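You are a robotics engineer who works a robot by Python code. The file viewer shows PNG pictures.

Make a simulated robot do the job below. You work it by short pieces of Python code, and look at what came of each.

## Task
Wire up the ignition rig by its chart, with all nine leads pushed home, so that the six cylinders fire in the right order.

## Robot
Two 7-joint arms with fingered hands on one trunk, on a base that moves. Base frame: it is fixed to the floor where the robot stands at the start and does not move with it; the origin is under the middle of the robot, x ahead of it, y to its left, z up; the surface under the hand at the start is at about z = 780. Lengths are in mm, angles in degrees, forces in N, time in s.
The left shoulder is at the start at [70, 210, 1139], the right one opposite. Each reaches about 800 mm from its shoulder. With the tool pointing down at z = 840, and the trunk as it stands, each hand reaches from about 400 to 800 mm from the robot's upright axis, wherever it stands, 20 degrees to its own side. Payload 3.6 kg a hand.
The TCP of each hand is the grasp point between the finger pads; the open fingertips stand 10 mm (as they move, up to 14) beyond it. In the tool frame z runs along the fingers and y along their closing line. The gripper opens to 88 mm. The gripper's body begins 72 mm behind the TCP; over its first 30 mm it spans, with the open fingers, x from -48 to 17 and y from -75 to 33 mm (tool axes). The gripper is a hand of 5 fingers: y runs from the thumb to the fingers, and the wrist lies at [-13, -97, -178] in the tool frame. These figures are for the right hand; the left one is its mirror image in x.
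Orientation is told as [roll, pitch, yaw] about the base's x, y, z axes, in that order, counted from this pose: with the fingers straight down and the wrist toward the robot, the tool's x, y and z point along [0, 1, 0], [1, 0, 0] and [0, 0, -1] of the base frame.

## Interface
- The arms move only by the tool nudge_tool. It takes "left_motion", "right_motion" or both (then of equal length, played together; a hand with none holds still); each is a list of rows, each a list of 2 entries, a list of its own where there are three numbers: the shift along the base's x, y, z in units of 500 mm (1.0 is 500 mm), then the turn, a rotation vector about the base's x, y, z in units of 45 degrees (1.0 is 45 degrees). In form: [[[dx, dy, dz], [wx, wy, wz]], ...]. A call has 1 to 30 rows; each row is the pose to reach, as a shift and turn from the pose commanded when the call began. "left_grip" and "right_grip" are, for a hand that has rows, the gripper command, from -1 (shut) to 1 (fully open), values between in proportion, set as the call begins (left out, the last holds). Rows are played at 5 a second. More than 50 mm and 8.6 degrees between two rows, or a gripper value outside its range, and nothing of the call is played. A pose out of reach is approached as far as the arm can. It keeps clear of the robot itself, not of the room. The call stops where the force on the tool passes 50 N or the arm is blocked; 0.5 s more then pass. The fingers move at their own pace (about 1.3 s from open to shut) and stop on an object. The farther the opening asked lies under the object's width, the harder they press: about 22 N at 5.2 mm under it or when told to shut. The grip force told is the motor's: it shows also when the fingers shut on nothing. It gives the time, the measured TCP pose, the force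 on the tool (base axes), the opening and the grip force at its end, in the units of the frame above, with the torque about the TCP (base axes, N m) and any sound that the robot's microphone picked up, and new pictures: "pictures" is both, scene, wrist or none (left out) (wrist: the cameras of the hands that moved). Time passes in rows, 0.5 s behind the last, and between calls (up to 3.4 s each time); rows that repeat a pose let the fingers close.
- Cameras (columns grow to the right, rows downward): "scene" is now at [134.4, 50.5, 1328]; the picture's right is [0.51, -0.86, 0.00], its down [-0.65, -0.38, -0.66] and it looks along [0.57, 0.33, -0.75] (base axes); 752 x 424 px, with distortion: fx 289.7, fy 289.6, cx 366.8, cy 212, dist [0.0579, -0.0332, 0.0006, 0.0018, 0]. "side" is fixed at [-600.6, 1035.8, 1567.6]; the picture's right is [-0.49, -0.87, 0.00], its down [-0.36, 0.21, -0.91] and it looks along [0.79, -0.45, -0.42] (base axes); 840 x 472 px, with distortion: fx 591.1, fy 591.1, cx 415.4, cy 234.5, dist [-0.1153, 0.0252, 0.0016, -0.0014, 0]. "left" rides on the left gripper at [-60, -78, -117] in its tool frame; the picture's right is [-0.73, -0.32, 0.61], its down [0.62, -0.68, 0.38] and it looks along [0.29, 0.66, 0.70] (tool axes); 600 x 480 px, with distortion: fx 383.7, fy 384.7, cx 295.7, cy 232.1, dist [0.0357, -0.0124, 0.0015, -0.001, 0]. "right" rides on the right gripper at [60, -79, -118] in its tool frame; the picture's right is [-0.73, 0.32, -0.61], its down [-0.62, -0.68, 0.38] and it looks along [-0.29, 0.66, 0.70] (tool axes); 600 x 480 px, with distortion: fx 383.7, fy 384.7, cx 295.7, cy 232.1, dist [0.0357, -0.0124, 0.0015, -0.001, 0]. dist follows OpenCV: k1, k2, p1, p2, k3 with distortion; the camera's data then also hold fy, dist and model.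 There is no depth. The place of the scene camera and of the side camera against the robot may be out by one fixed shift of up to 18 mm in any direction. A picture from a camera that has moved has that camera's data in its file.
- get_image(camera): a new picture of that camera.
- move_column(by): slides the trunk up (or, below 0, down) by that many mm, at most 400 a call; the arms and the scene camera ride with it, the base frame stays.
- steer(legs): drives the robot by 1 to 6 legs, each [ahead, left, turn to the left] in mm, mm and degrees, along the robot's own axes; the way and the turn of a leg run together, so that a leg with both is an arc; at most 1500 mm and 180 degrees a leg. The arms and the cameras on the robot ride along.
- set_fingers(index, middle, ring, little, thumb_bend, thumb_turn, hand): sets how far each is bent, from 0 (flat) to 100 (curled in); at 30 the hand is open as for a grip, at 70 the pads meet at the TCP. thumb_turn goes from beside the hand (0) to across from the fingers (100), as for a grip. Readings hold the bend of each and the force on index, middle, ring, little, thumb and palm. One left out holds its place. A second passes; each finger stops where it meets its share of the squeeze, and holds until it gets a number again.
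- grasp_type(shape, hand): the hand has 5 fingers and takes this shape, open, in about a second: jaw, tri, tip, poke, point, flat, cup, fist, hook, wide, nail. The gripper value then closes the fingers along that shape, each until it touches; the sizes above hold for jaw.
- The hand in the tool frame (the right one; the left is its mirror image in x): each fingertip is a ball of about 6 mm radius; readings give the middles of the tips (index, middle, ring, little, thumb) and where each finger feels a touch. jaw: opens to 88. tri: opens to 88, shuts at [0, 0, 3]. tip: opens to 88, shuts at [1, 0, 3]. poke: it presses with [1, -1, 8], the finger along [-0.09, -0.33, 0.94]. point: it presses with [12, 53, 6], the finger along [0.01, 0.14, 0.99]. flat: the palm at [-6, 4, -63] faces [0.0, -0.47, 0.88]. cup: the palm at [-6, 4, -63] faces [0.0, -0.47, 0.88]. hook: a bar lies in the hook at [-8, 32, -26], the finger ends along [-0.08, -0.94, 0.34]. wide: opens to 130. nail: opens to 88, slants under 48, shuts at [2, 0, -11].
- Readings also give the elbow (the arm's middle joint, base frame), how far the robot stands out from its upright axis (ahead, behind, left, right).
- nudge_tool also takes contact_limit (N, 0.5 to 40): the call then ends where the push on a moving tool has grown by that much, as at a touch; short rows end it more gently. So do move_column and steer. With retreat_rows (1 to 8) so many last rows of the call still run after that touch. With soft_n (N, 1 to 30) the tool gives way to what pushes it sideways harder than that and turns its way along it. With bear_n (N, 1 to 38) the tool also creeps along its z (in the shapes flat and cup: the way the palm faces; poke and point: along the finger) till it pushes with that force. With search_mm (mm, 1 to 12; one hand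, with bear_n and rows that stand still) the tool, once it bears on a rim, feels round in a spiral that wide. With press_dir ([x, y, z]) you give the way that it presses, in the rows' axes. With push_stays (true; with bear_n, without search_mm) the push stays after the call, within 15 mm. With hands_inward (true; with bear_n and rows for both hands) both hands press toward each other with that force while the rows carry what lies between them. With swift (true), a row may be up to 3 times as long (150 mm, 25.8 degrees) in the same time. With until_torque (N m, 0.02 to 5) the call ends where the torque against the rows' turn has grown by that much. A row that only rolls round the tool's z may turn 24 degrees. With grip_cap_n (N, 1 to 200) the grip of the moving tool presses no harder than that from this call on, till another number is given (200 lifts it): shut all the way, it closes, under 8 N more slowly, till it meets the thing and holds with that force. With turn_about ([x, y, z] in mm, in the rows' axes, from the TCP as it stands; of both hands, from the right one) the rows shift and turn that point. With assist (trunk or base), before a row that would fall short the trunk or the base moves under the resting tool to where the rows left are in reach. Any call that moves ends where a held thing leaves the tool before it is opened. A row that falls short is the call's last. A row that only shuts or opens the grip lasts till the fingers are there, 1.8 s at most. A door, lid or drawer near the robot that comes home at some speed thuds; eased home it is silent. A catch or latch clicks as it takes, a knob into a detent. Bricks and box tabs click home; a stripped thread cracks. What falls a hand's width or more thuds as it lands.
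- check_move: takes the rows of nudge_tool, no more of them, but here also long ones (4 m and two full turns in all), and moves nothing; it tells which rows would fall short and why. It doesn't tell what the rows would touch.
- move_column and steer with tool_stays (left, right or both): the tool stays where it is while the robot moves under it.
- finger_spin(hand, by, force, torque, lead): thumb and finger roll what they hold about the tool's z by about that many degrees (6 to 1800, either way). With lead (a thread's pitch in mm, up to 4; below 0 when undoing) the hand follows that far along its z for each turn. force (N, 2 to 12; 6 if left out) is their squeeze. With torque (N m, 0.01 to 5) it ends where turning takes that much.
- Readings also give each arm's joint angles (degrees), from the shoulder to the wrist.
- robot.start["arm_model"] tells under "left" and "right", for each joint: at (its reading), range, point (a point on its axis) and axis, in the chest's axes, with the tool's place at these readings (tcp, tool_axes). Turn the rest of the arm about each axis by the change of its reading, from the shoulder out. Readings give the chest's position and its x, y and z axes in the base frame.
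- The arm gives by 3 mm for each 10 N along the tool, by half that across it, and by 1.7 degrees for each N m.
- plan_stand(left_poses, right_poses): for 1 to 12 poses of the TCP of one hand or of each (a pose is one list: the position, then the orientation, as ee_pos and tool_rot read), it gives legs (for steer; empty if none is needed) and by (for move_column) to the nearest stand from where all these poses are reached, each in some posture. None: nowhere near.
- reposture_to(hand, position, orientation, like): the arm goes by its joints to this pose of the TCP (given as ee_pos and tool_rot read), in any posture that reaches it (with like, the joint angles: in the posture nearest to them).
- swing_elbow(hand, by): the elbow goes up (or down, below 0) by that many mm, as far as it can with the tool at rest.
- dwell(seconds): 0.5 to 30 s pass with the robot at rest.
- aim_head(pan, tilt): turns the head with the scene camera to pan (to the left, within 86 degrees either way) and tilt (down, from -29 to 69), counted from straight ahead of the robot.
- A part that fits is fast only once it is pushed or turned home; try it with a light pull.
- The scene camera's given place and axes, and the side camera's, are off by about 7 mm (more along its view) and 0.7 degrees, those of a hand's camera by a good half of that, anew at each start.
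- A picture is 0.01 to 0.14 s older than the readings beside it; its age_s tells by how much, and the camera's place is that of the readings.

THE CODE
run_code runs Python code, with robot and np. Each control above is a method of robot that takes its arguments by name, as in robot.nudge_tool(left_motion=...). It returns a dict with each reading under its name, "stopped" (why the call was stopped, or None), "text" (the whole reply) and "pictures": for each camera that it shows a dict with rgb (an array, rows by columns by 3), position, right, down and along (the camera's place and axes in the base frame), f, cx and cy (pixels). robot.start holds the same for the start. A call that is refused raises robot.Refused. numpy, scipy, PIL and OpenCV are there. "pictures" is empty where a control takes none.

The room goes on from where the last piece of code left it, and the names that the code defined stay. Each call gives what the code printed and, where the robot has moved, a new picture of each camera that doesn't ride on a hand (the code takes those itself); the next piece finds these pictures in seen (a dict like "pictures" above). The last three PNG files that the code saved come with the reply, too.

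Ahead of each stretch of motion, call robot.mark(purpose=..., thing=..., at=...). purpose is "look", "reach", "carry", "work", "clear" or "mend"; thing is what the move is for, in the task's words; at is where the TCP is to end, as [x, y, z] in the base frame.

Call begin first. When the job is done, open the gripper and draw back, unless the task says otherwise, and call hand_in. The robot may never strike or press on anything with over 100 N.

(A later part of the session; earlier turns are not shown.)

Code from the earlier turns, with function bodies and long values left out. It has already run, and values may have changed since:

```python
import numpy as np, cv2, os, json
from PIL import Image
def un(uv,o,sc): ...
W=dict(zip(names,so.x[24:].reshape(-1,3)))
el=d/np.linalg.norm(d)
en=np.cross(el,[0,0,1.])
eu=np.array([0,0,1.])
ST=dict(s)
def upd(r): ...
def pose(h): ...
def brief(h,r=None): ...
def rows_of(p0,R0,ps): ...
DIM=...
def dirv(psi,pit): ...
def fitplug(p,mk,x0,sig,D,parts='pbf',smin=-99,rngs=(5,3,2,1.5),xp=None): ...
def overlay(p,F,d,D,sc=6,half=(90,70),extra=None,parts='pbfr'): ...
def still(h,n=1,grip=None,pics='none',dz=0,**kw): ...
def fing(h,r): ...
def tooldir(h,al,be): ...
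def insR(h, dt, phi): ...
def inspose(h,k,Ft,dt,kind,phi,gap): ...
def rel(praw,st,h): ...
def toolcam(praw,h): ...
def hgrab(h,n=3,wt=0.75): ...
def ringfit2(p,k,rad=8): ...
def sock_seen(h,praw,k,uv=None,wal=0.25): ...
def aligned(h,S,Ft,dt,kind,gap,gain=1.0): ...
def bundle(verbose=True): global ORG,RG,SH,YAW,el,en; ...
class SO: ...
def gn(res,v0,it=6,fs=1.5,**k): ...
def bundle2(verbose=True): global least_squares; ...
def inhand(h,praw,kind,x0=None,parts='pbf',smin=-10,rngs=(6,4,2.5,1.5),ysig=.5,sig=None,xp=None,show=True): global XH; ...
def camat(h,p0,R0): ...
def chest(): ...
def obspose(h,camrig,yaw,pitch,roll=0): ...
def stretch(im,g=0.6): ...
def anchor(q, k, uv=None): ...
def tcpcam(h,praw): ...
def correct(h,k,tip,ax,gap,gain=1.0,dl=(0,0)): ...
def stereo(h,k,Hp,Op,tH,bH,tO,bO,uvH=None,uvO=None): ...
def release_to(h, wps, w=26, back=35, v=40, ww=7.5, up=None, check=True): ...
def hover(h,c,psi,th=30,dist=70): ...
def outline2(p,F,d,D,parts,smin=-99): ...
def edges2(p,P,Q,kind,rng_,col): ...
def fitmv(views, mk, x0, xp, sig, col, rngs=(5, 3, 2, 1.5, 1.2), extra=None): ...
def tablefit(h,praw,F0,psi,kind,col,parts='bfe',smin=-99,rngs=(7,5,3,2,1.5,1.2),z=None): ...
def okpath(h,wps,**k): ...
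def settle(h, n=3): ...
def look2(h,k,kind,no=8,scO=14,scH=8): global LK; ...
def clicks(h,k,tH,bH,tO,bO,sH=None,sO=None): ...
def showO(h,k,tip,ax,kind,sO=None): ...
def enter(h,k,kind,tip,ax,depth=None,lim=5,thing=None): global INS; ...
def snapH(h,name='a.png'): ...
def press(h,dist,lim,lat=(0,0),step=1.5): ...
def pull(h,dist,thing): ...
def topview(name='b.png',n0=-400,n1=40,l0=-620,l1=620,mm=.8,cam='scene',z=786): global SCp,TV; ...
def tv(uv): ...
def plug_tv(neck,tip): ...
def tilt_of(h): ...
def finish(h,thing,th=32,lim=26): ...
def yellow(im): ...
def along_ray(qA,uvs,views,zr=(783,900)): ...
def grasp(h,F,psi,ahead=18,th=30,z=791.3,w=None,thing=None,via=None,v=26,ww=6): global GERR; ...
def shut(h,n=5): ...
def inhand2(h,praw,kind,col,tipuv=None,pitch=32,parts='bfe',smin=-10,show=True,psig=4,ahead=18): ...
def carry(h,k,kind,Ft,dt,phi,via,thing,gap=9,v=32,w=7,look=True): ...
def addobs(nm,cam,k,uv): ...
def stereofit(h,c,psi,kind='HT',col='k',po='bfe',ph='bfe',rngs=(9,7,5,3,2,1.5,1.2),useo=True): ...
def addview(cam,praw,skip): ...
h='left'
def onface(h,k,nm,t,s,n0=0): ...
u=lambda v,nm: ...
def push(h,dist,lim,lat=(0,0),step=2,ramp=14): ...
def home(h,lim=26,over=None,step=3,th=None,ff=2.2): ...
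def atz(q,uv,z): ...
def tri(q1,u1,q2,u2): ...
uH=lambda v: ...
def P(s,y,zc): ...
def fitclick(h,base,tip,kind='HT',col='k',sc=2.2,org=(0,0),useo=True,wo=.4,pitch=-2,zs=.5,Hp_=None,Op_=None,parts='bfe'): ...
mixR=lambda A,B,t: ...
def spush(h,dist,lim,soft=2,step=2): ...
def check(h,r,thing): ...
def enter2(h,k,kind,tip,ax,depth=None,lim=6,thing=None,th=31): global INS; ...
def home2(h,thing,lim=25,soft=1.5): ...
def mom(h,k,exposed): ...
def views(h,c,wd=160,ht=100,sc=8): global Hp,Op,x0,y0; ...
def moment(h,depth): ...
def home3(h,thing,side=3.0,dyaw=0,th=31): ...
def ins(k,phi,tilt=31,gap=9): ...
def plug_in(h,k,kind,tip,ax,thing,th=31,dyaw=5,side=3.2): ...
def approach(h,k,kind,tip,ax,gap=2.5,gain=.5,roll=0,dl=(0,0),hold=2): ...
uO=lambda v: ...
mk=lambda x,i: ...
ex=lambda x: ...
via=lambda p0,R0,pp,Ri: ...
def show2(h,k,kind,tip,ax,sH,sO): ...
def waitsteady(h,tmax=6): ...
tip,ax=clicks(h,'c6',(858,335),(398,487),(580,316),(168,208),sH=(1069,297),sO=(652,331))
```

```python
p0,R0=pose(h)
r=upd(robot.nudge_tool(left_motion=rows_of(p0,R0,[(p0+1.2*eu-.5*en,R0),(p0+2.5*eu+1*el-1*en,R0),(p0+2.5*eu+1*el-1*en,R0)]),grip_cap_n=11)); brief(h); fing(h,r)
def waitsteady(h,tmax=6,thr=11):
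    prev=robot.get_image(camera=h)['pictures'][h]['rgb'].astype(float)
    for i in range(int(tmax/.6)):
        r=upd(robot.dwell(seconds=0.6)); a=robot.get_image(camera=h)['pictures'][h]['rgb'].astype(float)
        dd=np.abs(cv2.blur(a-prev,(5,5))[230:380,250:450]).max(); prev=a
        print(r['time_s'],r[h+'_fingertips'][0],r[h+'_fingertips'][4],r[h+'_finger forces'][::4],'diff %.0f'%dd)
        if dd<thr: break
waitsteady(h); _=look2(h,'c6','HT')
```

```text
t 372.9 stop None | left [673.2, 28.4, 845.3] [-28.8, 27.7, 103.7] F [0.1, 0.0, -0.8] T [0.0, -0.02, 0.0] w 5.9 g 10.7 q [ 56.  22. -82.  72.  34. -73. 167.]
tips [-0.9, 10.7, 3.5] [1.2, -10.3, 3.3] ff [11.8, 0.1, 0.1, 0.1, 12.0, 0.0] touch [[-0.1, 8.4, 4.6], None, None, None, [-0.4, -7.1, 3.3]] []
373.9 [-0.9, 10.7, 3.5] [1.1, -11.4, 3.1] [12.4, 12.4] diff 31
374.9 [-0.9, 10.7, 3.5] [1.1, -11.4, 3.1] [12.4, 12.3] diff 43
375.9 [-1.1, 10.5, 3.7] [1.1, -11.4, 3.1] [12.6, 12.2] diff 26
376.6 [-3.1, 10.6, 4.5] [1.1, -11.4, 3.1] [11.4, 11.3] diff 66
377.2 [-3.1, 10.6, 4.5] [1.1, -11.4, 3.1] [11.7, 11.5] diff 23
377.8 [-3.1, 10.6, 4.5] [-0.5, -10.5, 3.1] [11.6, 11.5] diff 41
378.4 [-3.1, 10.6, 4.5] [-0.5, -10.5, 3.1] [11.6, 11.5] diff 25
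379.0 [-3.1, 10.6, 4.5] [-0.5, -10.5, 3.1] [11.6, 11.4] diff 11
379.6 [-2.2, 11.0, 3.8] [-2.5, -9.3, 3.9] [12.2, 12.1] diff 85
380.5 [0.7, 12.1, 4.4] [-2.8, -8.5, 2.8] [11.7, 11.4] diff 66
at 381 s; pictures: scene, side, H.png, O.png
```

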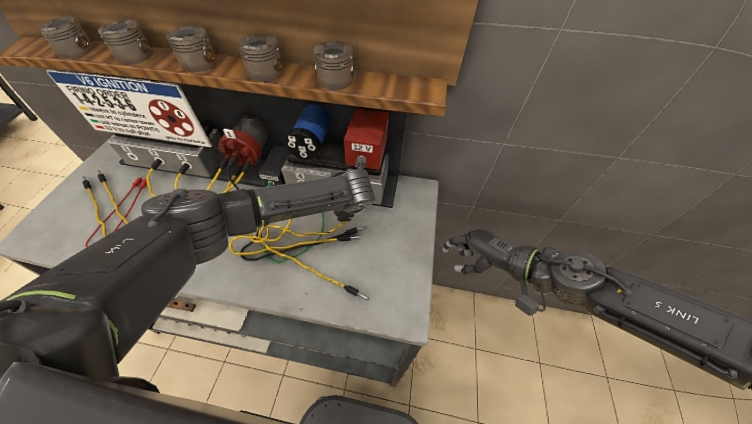

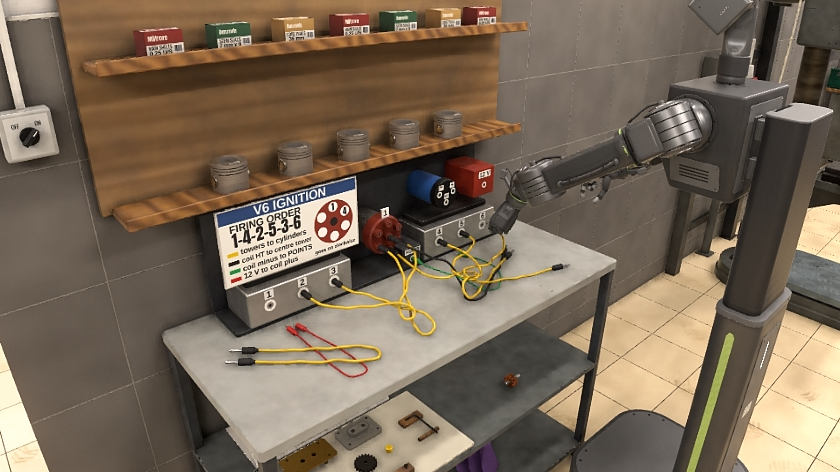

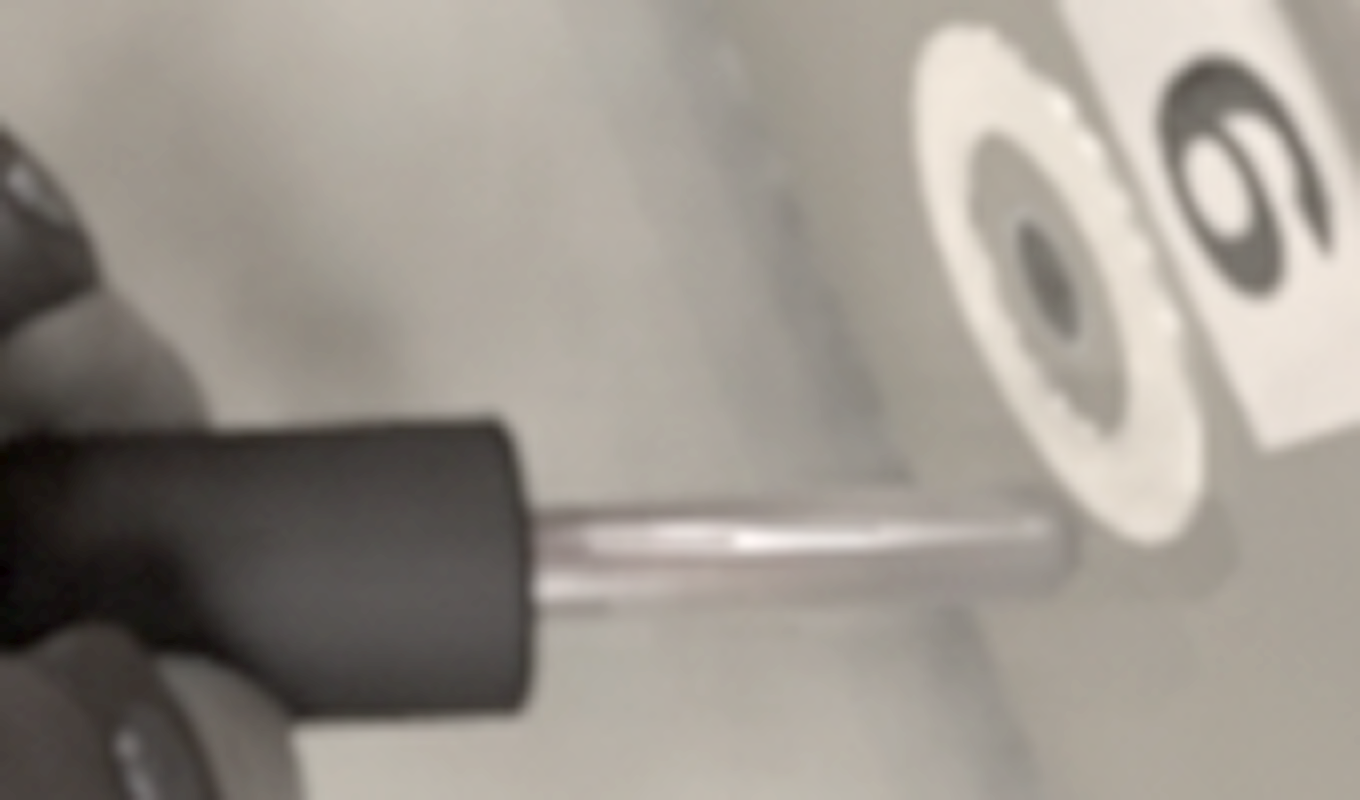

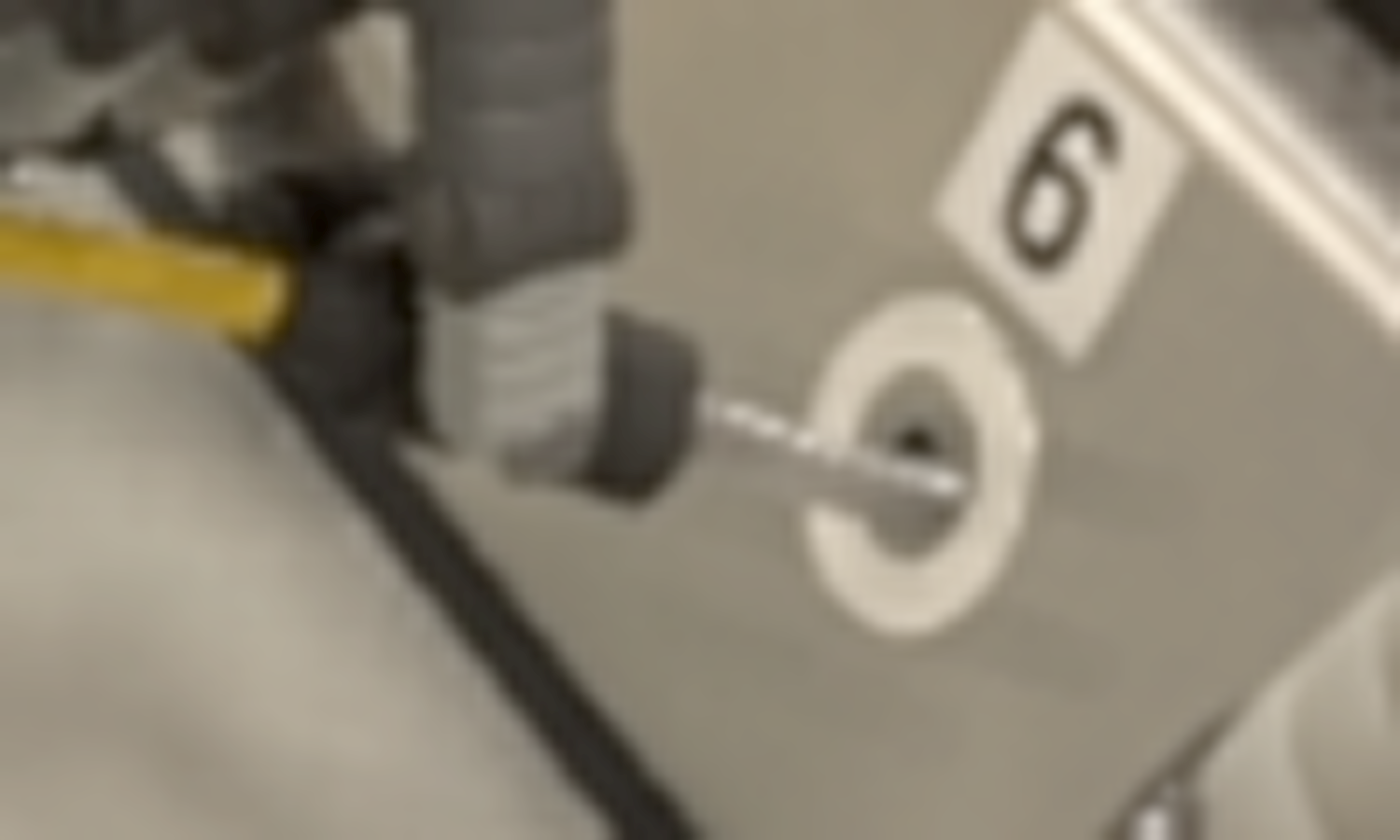

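```python
def bodyangle(rgb):
    # slope of the dark plug body's upper edge ahead of the fingers, in the hand camera
    g=cv2.GaussianBlur(rgb.astype(np.float32).mean(2),(0,0),.8); xs=np.arange(318,342,2); ys=[]
    for x in xs:
        col=g[240:335,x]; thr=(np.percentile(col,5)+np.percentile(col,80))/2; i=np.where(col<thr)[0]
        ys.append(240+i[0]-(thr-col[i[0]])/(col[i[0]-1]-col[i[0]]+1e-6) if len(i) and i[0]>0 else np.nan)
    ys=np.array(ys); ok=~np.isnan(ys); k=np.polyfit(xs[ok]-330,ys[ok],1); return np.degrees(np.arctan(-k[0])),k[1]
ims=[]
for i in range(14):
    r=upd(robot.dwell(seconds=0.5)); a=robot.get_image(camera=h)['pictures'][h]['rgb']; ims.append(a[230:350,250:460])
    print(r['time_s'],r[h+'_fingertips'][0],r[h+'_fingertips'][4],r[h+'_bend'][0],r[h+'_bend'][4:],r[h+'_finger forces'][::4],np.round(bodyangle(a),1))
ims+= [ims[0]*0]*2
Image.fromarray(stretch(cv2.resize(np.vstack([np.hstack(ims[i:i+4]) for i in range(0,16,4)]),None,fx=1.6,fy=1.6),.7)).save('a.png')
```

```text
381.6 [-3.0, 11.2, 3.4] [1.6, -9.0, 2.8] 63.0 [68.0, 100.0] [11.5, 11.4] [  2.9 283.5]
382.1 [-3.0, 11.2, 3.4] [1.6, -9.0, 2.8] 63.0 [68.0, 100.0] [11.5, 11.5] [  2.8 283.6]
382.6 [-3.0, 11.2, 3.4] [1.6, -9.0, 2.8] 63.0 [68.0, 100.0] [11.5, 11.3] [  2.9 283.6]
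383.1 [-3.0, 11.2, 3.4] [1.6, -9.0, 2.8] 63.0 [68.0, 100.0] [11.5, 11.4] [  2.9 283.6]
383.7 [-3.0, 11.2, 3.4] [1.6, -9.0, 2.8] 63.0 [68.0, 100.0] [11.5, 11.4] [  2.9 283.7]
384.2 [-3.0, 11.2, 3.4] [0.6, -9.9, 2.9] 63.0 [68.0, 100.0] [12.0, 11.9] [  3.7 282.6]
384.7 [-3.0, 11.2, 3.4] [0.6, -9.9, 2.9] 63.0 [68.0, 100.0] [12.0, 12.1] [  3.8 282.6]
385.2 [-3.0, 11.2, 3.4] [0.6, -9.9, 2.9] 63.0 [68.0, 100.0] [12.0, 11.9] [  3.8 282.6]
385.7 [-3.0, 11.2, 3.4] [0.6, -9.9, 2.9] 63.0 [68.0, 100.0] [12.0, 12.0] [  3.8 282.6]
386.2 [-3.0, 11.2, 3.4] [0.6, -9.9, 2.9] 63.0 [68.0, 100.0] [12.1, 12.0] [  3.7 282.6]
386.7 [-3.0, 11.2, 3.4] [0.6, -9.9, 2.9] 63.0 [68.0, 100.0] [12.1, 12.0] [  3.8 282.6]
387.2 [-3.0, 11.2, 3.4] [0.6, -9.9, 2.9] 63.0 [68.0, 100.0] [12.0, 12.0] [  3.7 282.6]
387.7 [-3.0, 11.2, 3.4] [0.6, -9.9, 2.9] 63.0 [68.0, 100.0] [11.9, 11.9] [  3.7 282.6]
388.2 [-3.0, 11.2, 3.4] [0.6, -9.9, 2.9] 63.0 [68.0, 100.0] [12.0, 12.0] [  3.7 282.6]
at 388 s; pictures: scene, side, a.png
```

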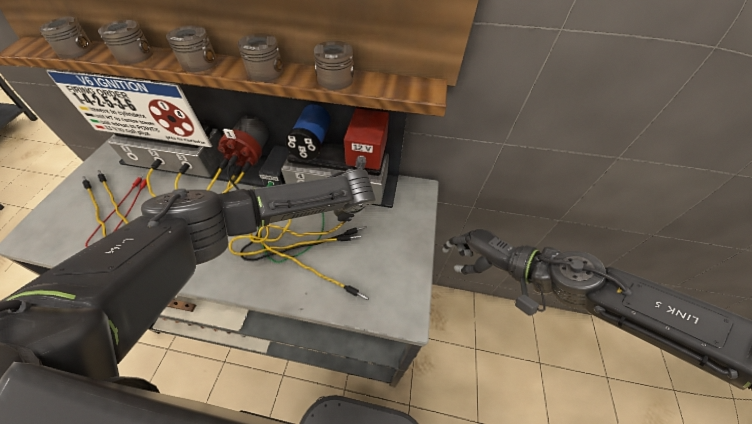

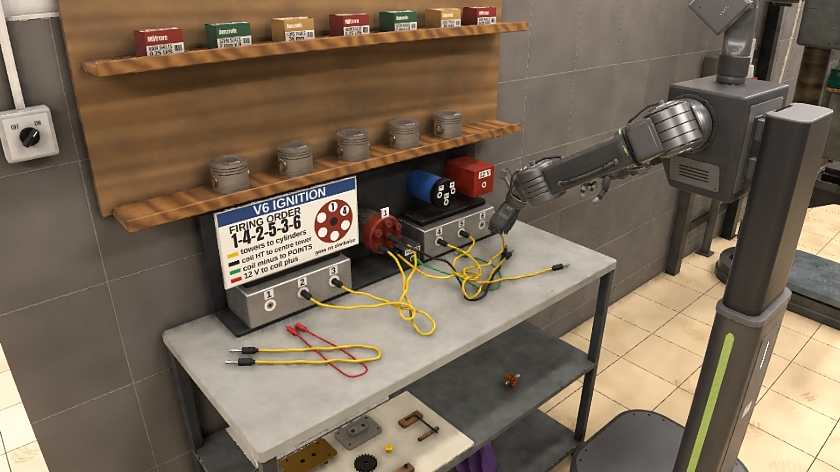

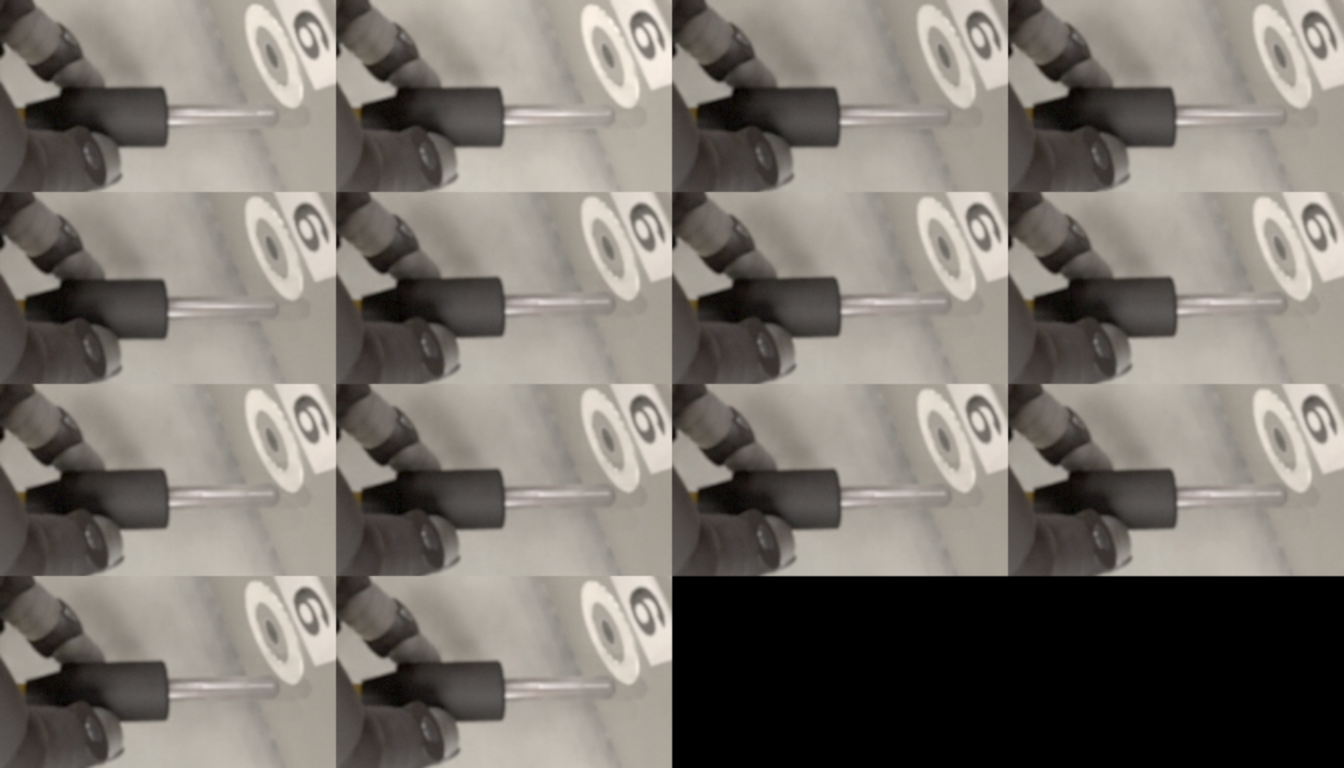

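```python
_=look2(h,'c6','HT')
```

```text
at 388 s; pictures: H.png, O.png
```

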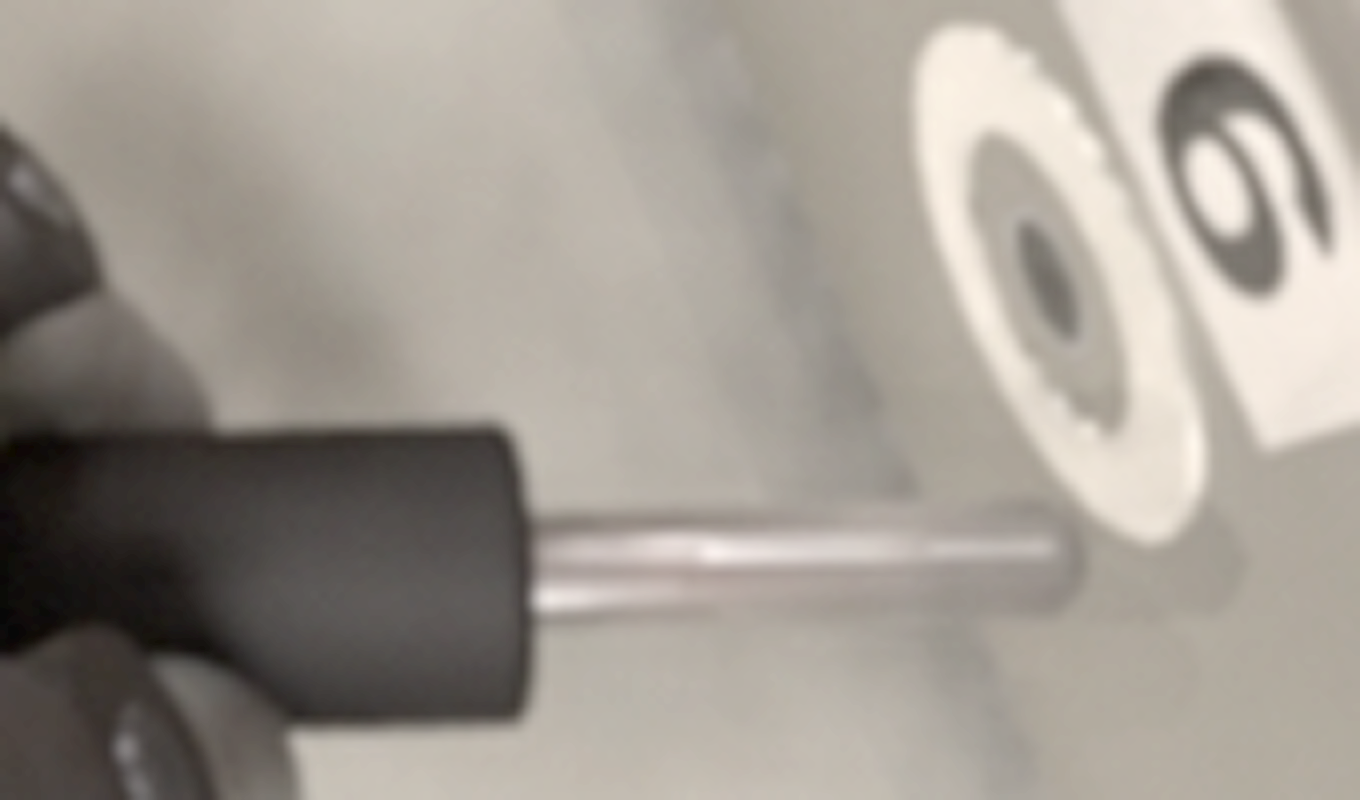

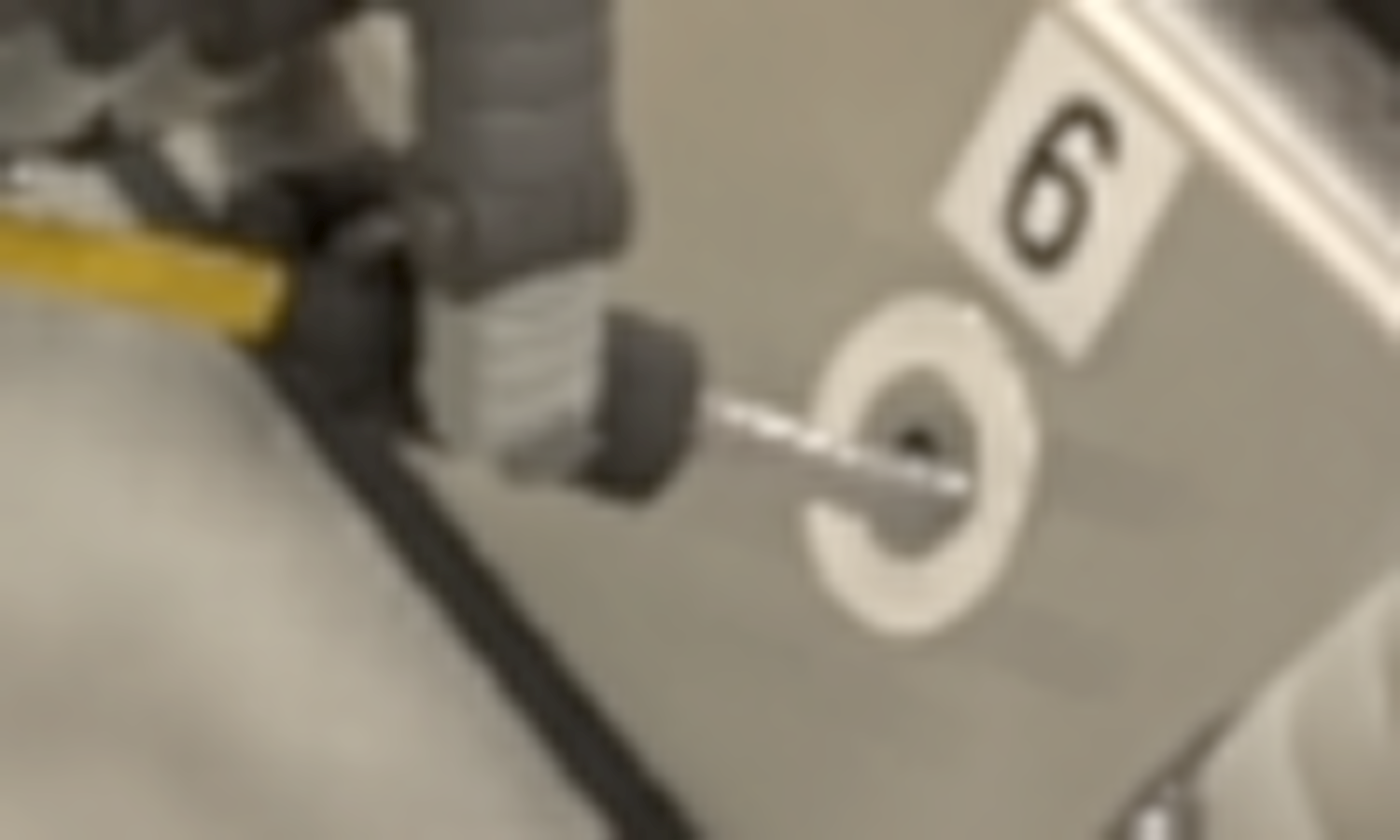

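```python
tip,ax=clicks(h,'c6',(1084,556),(535,568),(968,503),(285,303),sH=(1049,282),sO=(914,463))
robot.mark(purpose='carry',thing='yellow lead to cylinder 6',at=(pose(h)[0]+W['c6']-2.2*en-tip).tolist())
_=approach(h,'c6','HT',tip,ax,gap=2.2,gain=0.0,dl=(-.3,0),hold=1)
```

```text
anchor shifts [0.4 0.2 0.1] [-0.6  0.5 -0.2] | tip-socket [ -6.  -14.1   5. ] axis l,z [-17.9  -0. ] obs px resid [0.1 0. ]
tool tip [-38.3 -14.2  32.5] pitch 38.6 yaw -18.0
t 389.7 stop None | left [674.6, 41.5, 840.7] [-28.8, 27.7, 103.8] F [-0.2, -0.3, -0.8] T [0.01, -0.01, -0.01] w 4.2 g 10.8 q [ 55.  23. -82.  71.  34. -72. 166.]
tips [-3.0, 11.2, 3.4] [0.6, -9.9, 2.9] ff [11.9, 0.0, 0.0, 0.1, 12.0, 0.0] touch [[-2.5, 8.4, 4.6], None, None, None, [-0.2, -7.0, 3.9]] []
tracking [ 0.3 -1.3  0.4]
at 390 s; pictures: scene, side, H.png, O.png
```

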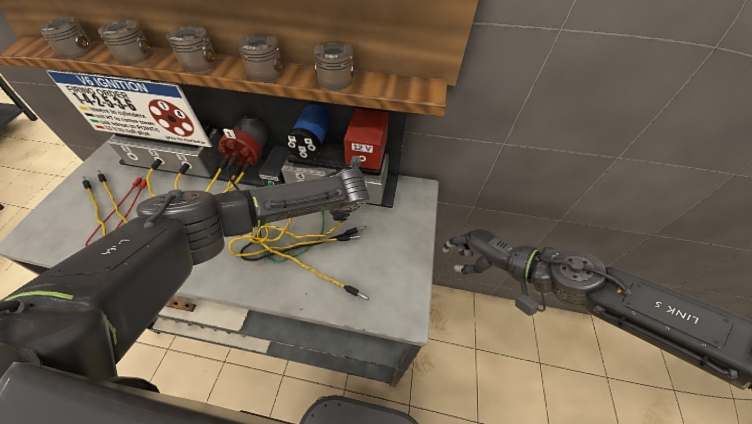

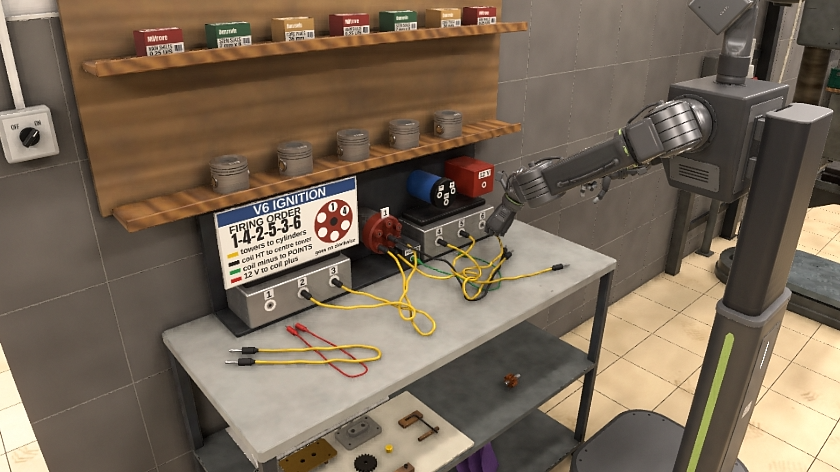

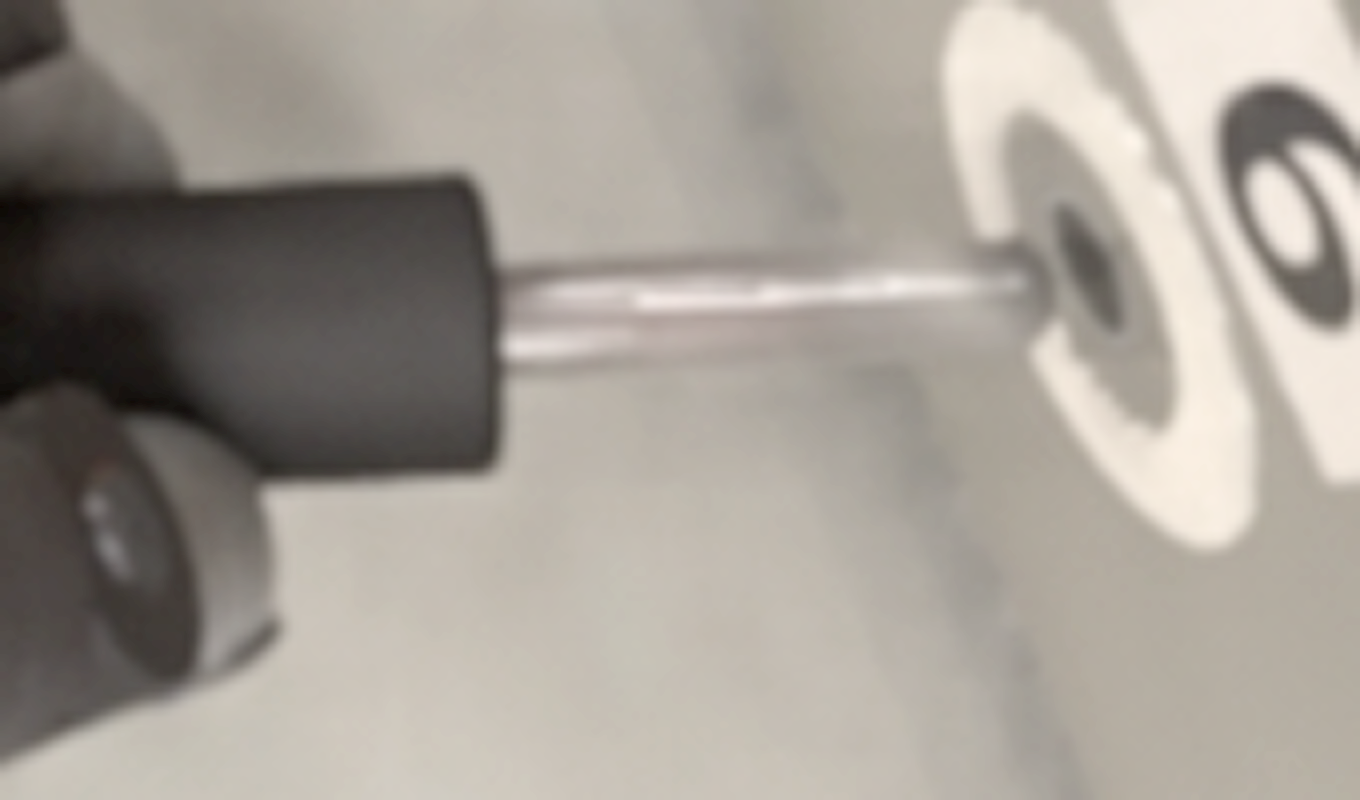

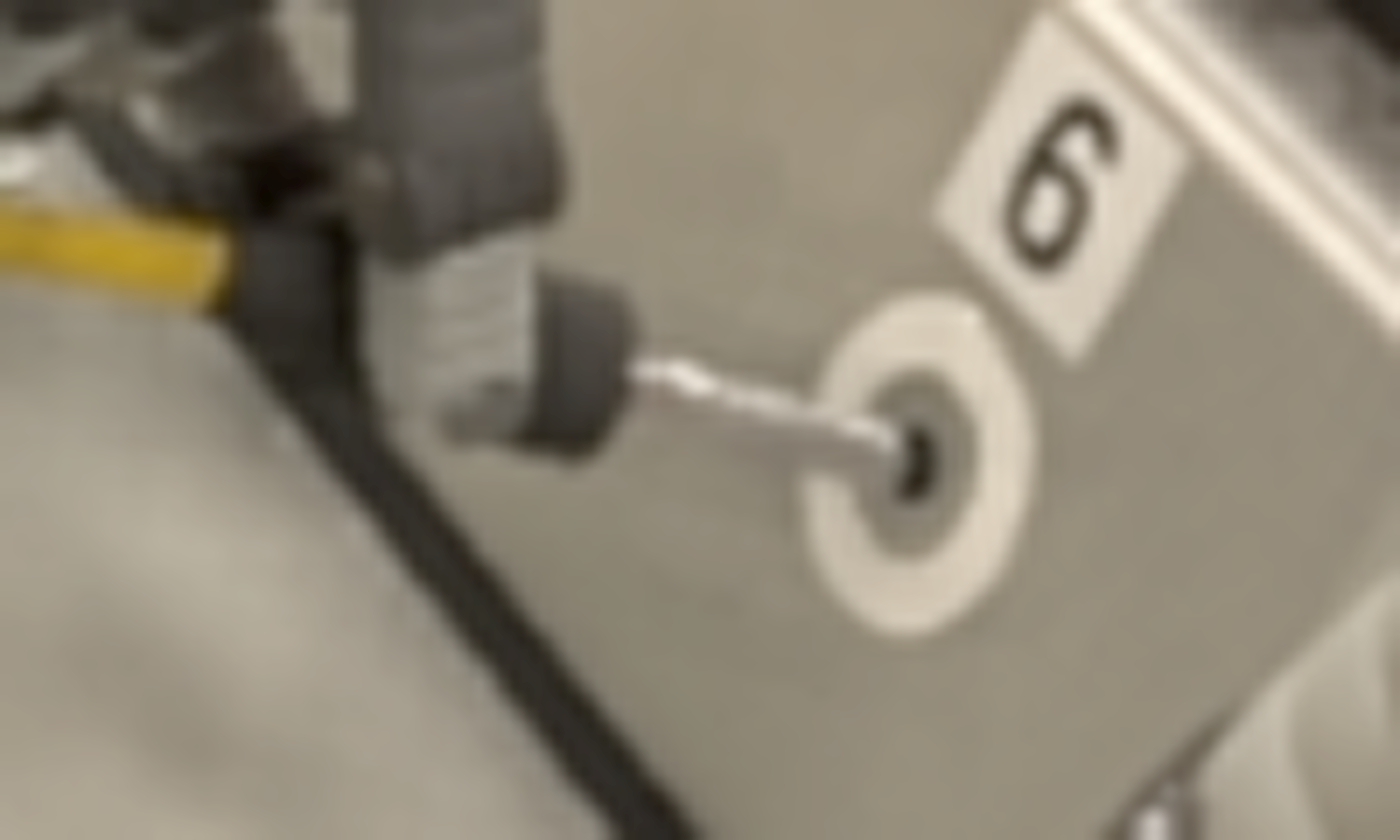

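```python
import inspect
print(h)
look2(h,'c6','HT')
```

```text
left
at 390 s; pictures: H.png, O.png
```

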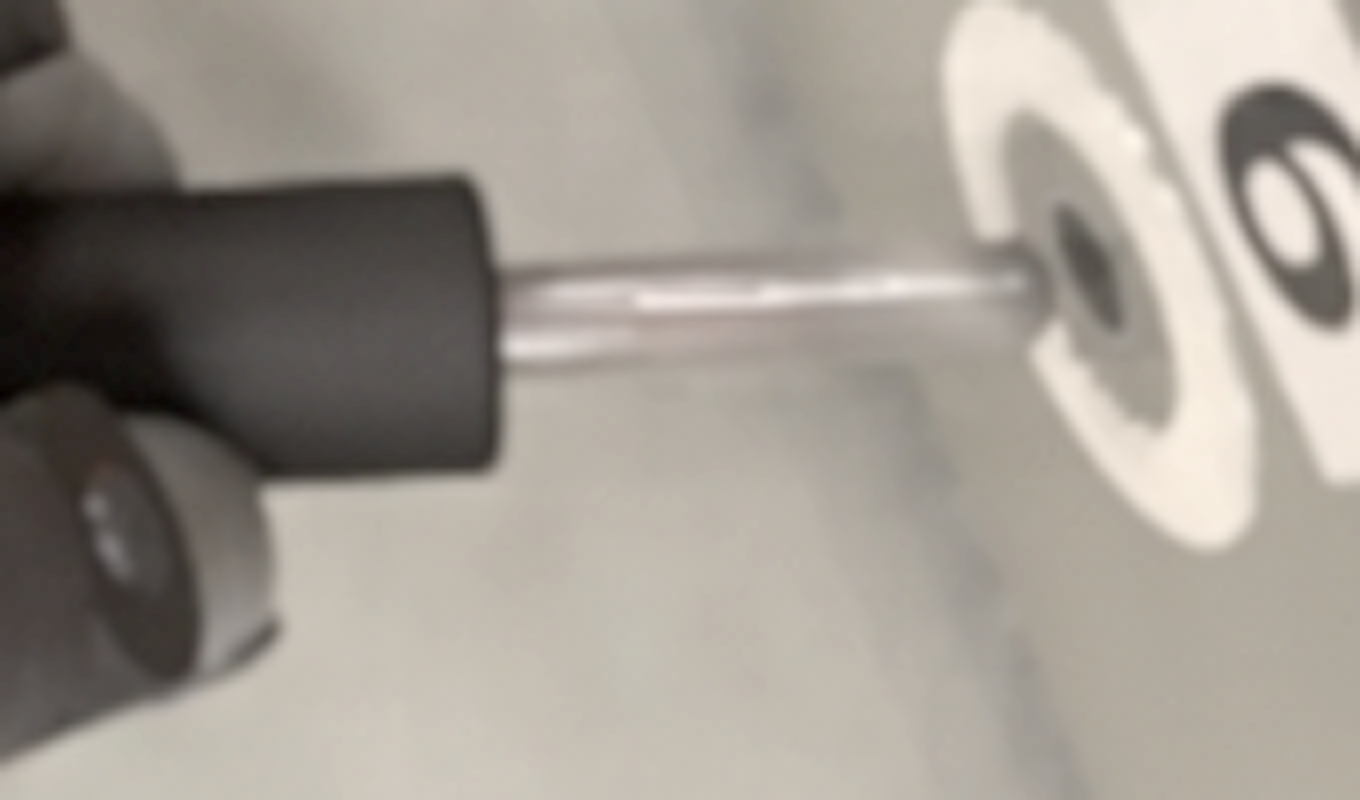

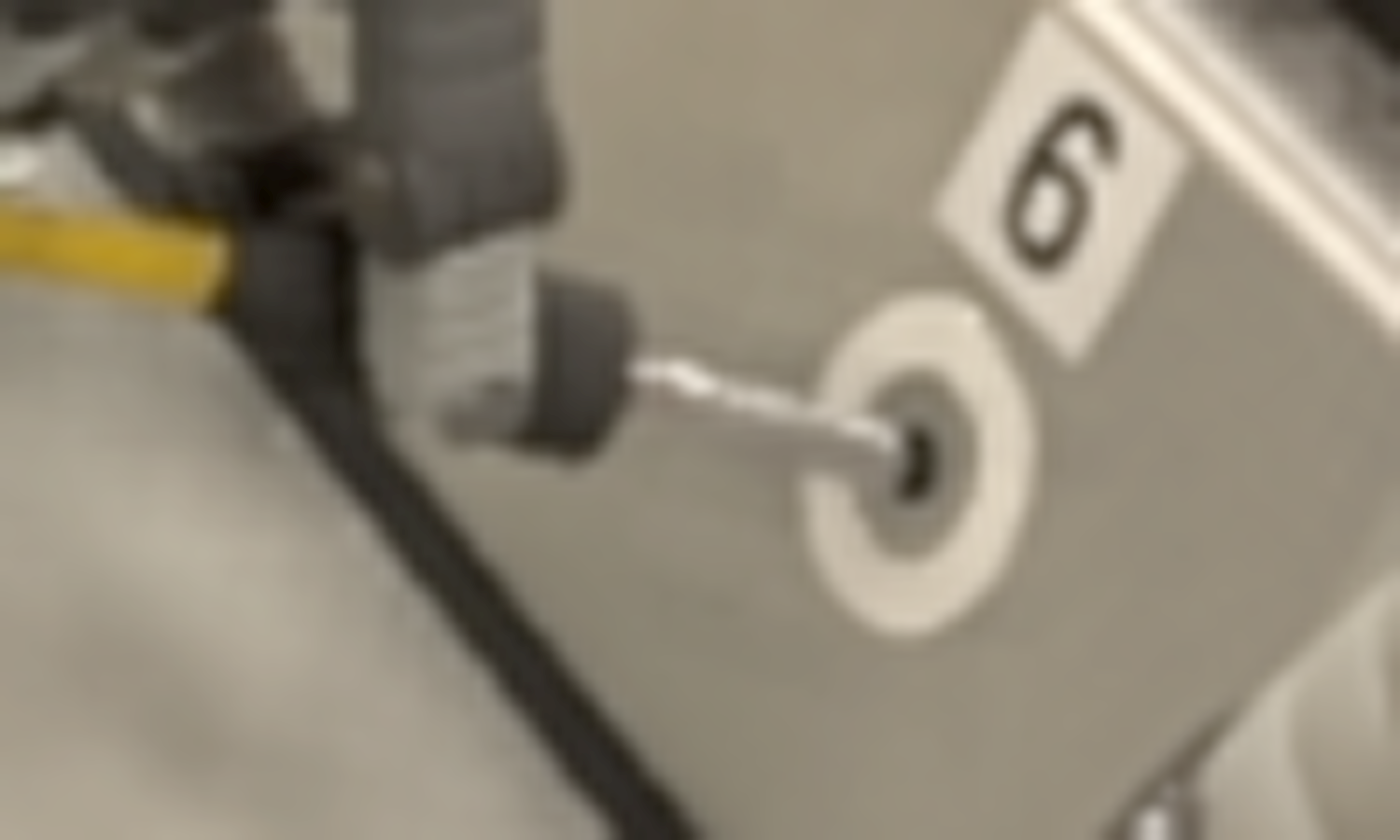

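```python
tip,ax=clicks(h,'c6',(1053,290),(500,322),(900,458),(225,272),sH=(1090,268),sO=(914,463))
```

```text
anchor shifts [-0.7  0.2 -0.2] [-0.6  0.6 -0.1] | tip-socket [-2.5 -0.4  0.6] axis l,z [-16.    0.1] obs px resid [-0.1 -0. ]
tool tip [-39.2 -13.4  31.8] pitch 37.5 yaw -16.3
at 390 s; pictures: none, as the robot has not moved
```

```python
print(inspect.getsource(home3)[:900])
r=enter2(h,'c6','HT',tip,ax,thing='yellow lead into cylinder 6',lim=7)
snapH(h)
print(ST[h+'_joints'] if h+'_joints' in ST else [k for k in ST.keys()])
```

```text
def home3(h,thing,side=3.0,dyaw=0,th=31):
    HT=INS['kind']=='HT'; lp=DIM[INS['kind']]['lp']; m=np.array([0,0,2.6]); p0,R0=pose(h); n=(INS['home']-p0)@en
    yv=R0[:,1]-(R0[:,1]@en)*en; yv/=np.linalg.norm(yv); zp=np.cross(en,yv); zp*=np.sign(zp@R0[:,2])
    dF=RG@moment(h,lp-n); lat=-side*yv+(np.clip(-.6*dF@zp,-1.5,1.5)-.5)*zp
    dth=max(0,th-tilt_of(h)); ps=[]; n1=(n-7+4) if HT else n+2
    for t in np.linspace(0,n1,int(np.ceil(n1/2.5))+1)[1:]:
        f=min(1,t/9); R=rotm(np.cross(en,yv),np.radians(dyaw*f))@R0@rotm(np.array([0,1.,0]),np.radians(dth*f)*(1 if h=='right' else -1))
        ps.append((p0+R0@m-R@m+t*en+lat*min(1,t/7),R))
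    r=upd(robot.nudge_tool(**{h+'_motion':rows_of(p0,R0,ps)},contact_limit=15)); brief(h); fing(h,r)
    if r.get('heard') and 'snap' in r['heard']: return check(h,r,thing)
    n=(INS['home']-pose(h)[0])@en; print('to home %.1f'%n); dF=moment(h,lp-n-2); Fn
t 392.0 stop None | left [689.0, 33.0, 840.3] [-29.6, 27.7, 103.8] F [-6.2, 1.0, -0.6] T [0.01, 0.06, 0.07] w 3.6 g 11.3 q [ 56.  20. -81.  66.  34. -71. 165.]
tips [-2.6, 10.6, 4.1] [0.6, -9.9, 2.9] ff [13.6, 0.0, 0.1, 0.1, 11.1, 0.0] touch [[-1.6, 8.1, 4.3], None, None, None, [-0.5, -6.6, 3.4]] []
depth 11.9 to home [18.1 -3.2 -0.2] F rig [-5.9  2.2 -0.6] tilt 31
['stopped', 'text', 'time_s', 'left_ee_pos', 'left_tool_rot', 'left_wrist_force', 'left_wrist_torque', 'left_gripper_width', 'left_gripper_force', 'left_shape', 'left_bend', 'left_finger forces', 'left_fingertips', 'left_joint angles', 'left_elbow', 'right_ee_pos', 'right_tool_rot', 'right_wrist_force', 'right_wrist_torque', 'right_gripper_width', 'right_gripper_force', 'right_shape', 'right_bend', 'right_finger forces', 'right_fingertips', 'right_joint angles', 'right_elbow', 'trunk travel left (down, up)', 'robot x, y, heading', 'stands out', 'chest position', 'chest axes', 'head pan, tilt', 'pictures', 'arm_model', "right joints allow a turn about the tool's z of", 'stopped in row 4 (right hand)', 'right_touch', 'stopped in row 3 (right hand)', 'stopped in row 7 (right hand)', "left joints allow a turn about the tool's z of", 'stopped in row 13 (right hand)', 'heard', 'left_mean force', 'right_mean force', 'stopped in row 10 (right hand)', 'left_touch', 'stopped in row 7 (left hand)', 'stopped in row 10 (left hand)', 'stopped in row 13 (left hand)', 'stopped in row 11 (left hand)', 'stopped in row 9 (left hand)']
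at 392 s; pictures: scene, side, a.png
```

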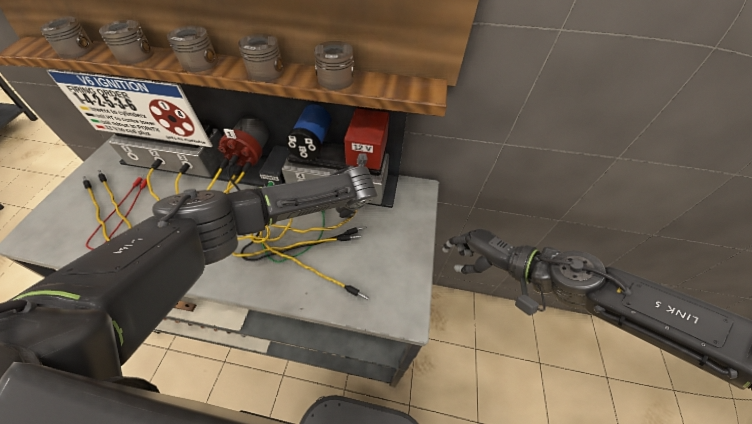

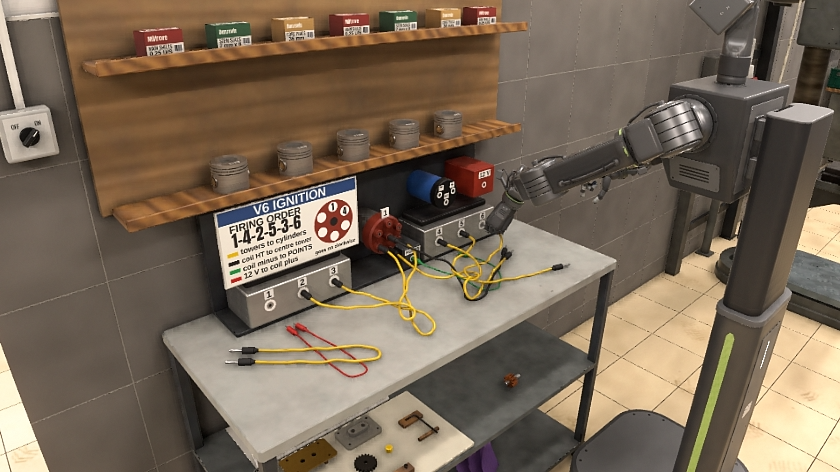

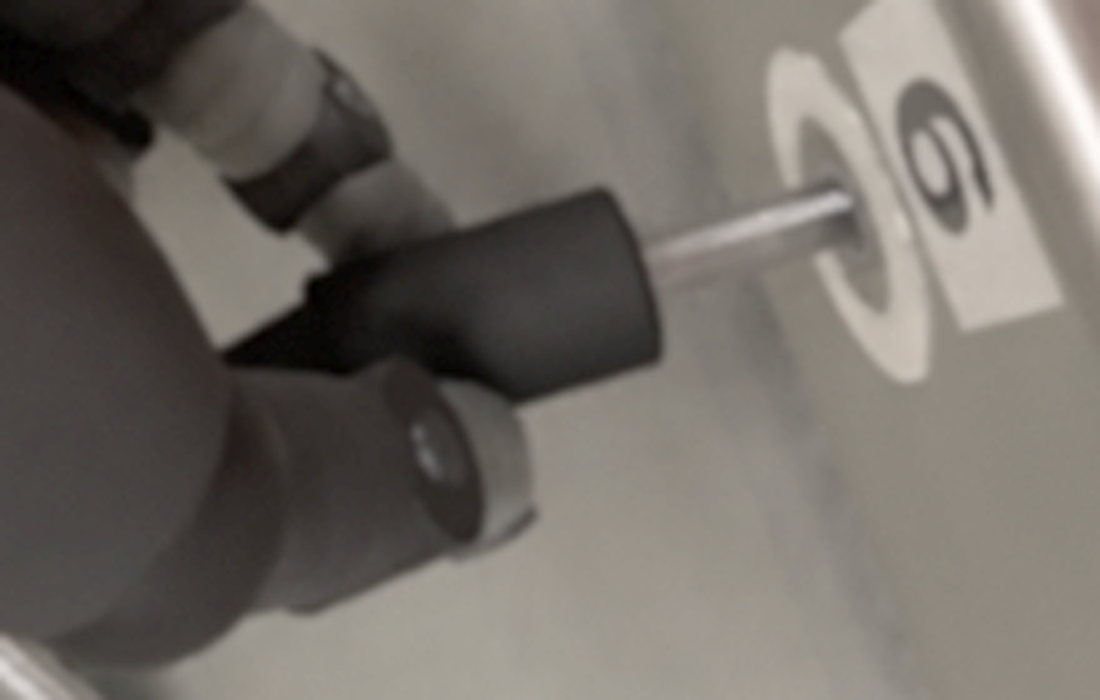

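```python
r=upd(robot.nudge_tool(left_motion=[[[0,0,0],[0,0,0]]]*2,left_grip=-1,grip_cap_n=200)); brief(h); fing(h,r)
r=home3(h,'yellow lead at cylinder 6',dyaw=0,side=3.0)
```

```text
t 392.6 stop None | left [690.1, 31.5, 842.3] [-29.7, 27.7, 103.7] F [-4.1, 0.8, -1.1] T [-0.02, 0.0, 0.04] w 4.2 g 21.4 q [ 56.  20. -81.  66.  34. -71. 165.]
tips [-0.5, 11.0, 3.3] [0.6, -9.9, 2.9] ff [24.0, 0.1, 0.0, 0.0, 21.9, 0.0] touch [[-0.5, 9.3, 4.0], None, None, None, [0.9, -6.0, 3.0]] []
  F rig [-3.9  1.6 -1.1] M [-0.031, -0.064, -0.018] lever 43 dF [ 0.  -0.4  1.5]
t 394.3 stop None | left [701.9, 32.5, 840.8] [-29.8, 27.9, 104.0] F [-12.9, 1.2, -2.0] T [0.01, 0.1, 0.18] w 4.0 g 22.0 q [ 56.  17. -81.  61.  34. -69. 163.]
tips [-0.4, 12.7, 4.9] [4.1, -8.1, 2.5] ff [25.2, 0.1, 0.0, 0.1, 21.3, 0.0] touch [[0.0, 10.6, 4.1], None, None, None, [4.6, -4.6, 2.4]] []
to home 5.6
  F rig [-12.4   3.8  -2. ] M [0.013, -0.023, 0.064] lever 36 dF [0.  1.8 0.6]
t 396.4 stop None | left [714.7, 34.4, 840.7] [-29.7, 28.0, 104.2] F [-19.6, 0.5, 0.1] T [-0.06, 0.18, 0.2] w 3.8 g 21.6 q [ 58.  15. -82.  55.  37. -67. 161.]
tips [-0.4, 12.7, 4.9] [6.7, -8.0, 2.2] ff [25.0, 0.1, 0.0, 0.1, 22.3, 0.0] touch [[0.0, 10.0, 3.3], None, None, None, [5.6, -5.6, 2.3]] [('heard', 'snap')]
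to home [-7.4  0.6 -0.6] F rig [-19.1   4.4   0.1] HEARD snap
  F rig [-19.1   4.4   0.1] M [-0.039, 0.122, 0.098] lever 27 dF [ 0.   3.6 -4.5]
t 397.8 stop None | left [710.0, 32.5, 840.3] [-30.3, 28.0, 103.7] F [7.4, 4.2, 0.1] T [0.02, -0.03, 0.03] w 4.2 g 22.5 q [ 57.  17. -82.  60.  35. -68. 164.]
tips [-0.7, 12.1, 4.2] [1.0, -8.0, 2.1] ff [23.0, 0.0, 0.0, 0.0, 20.9, 0.0] touch [[-0.6, 9.8, 4.1], None, None, None, [1.0, -4.5, 2.9]] []
moved [-5.  -0.9 -0.4] F rig [8.1 2.6 0.1]
at 398 s; pictures: scene, side, a.png
```

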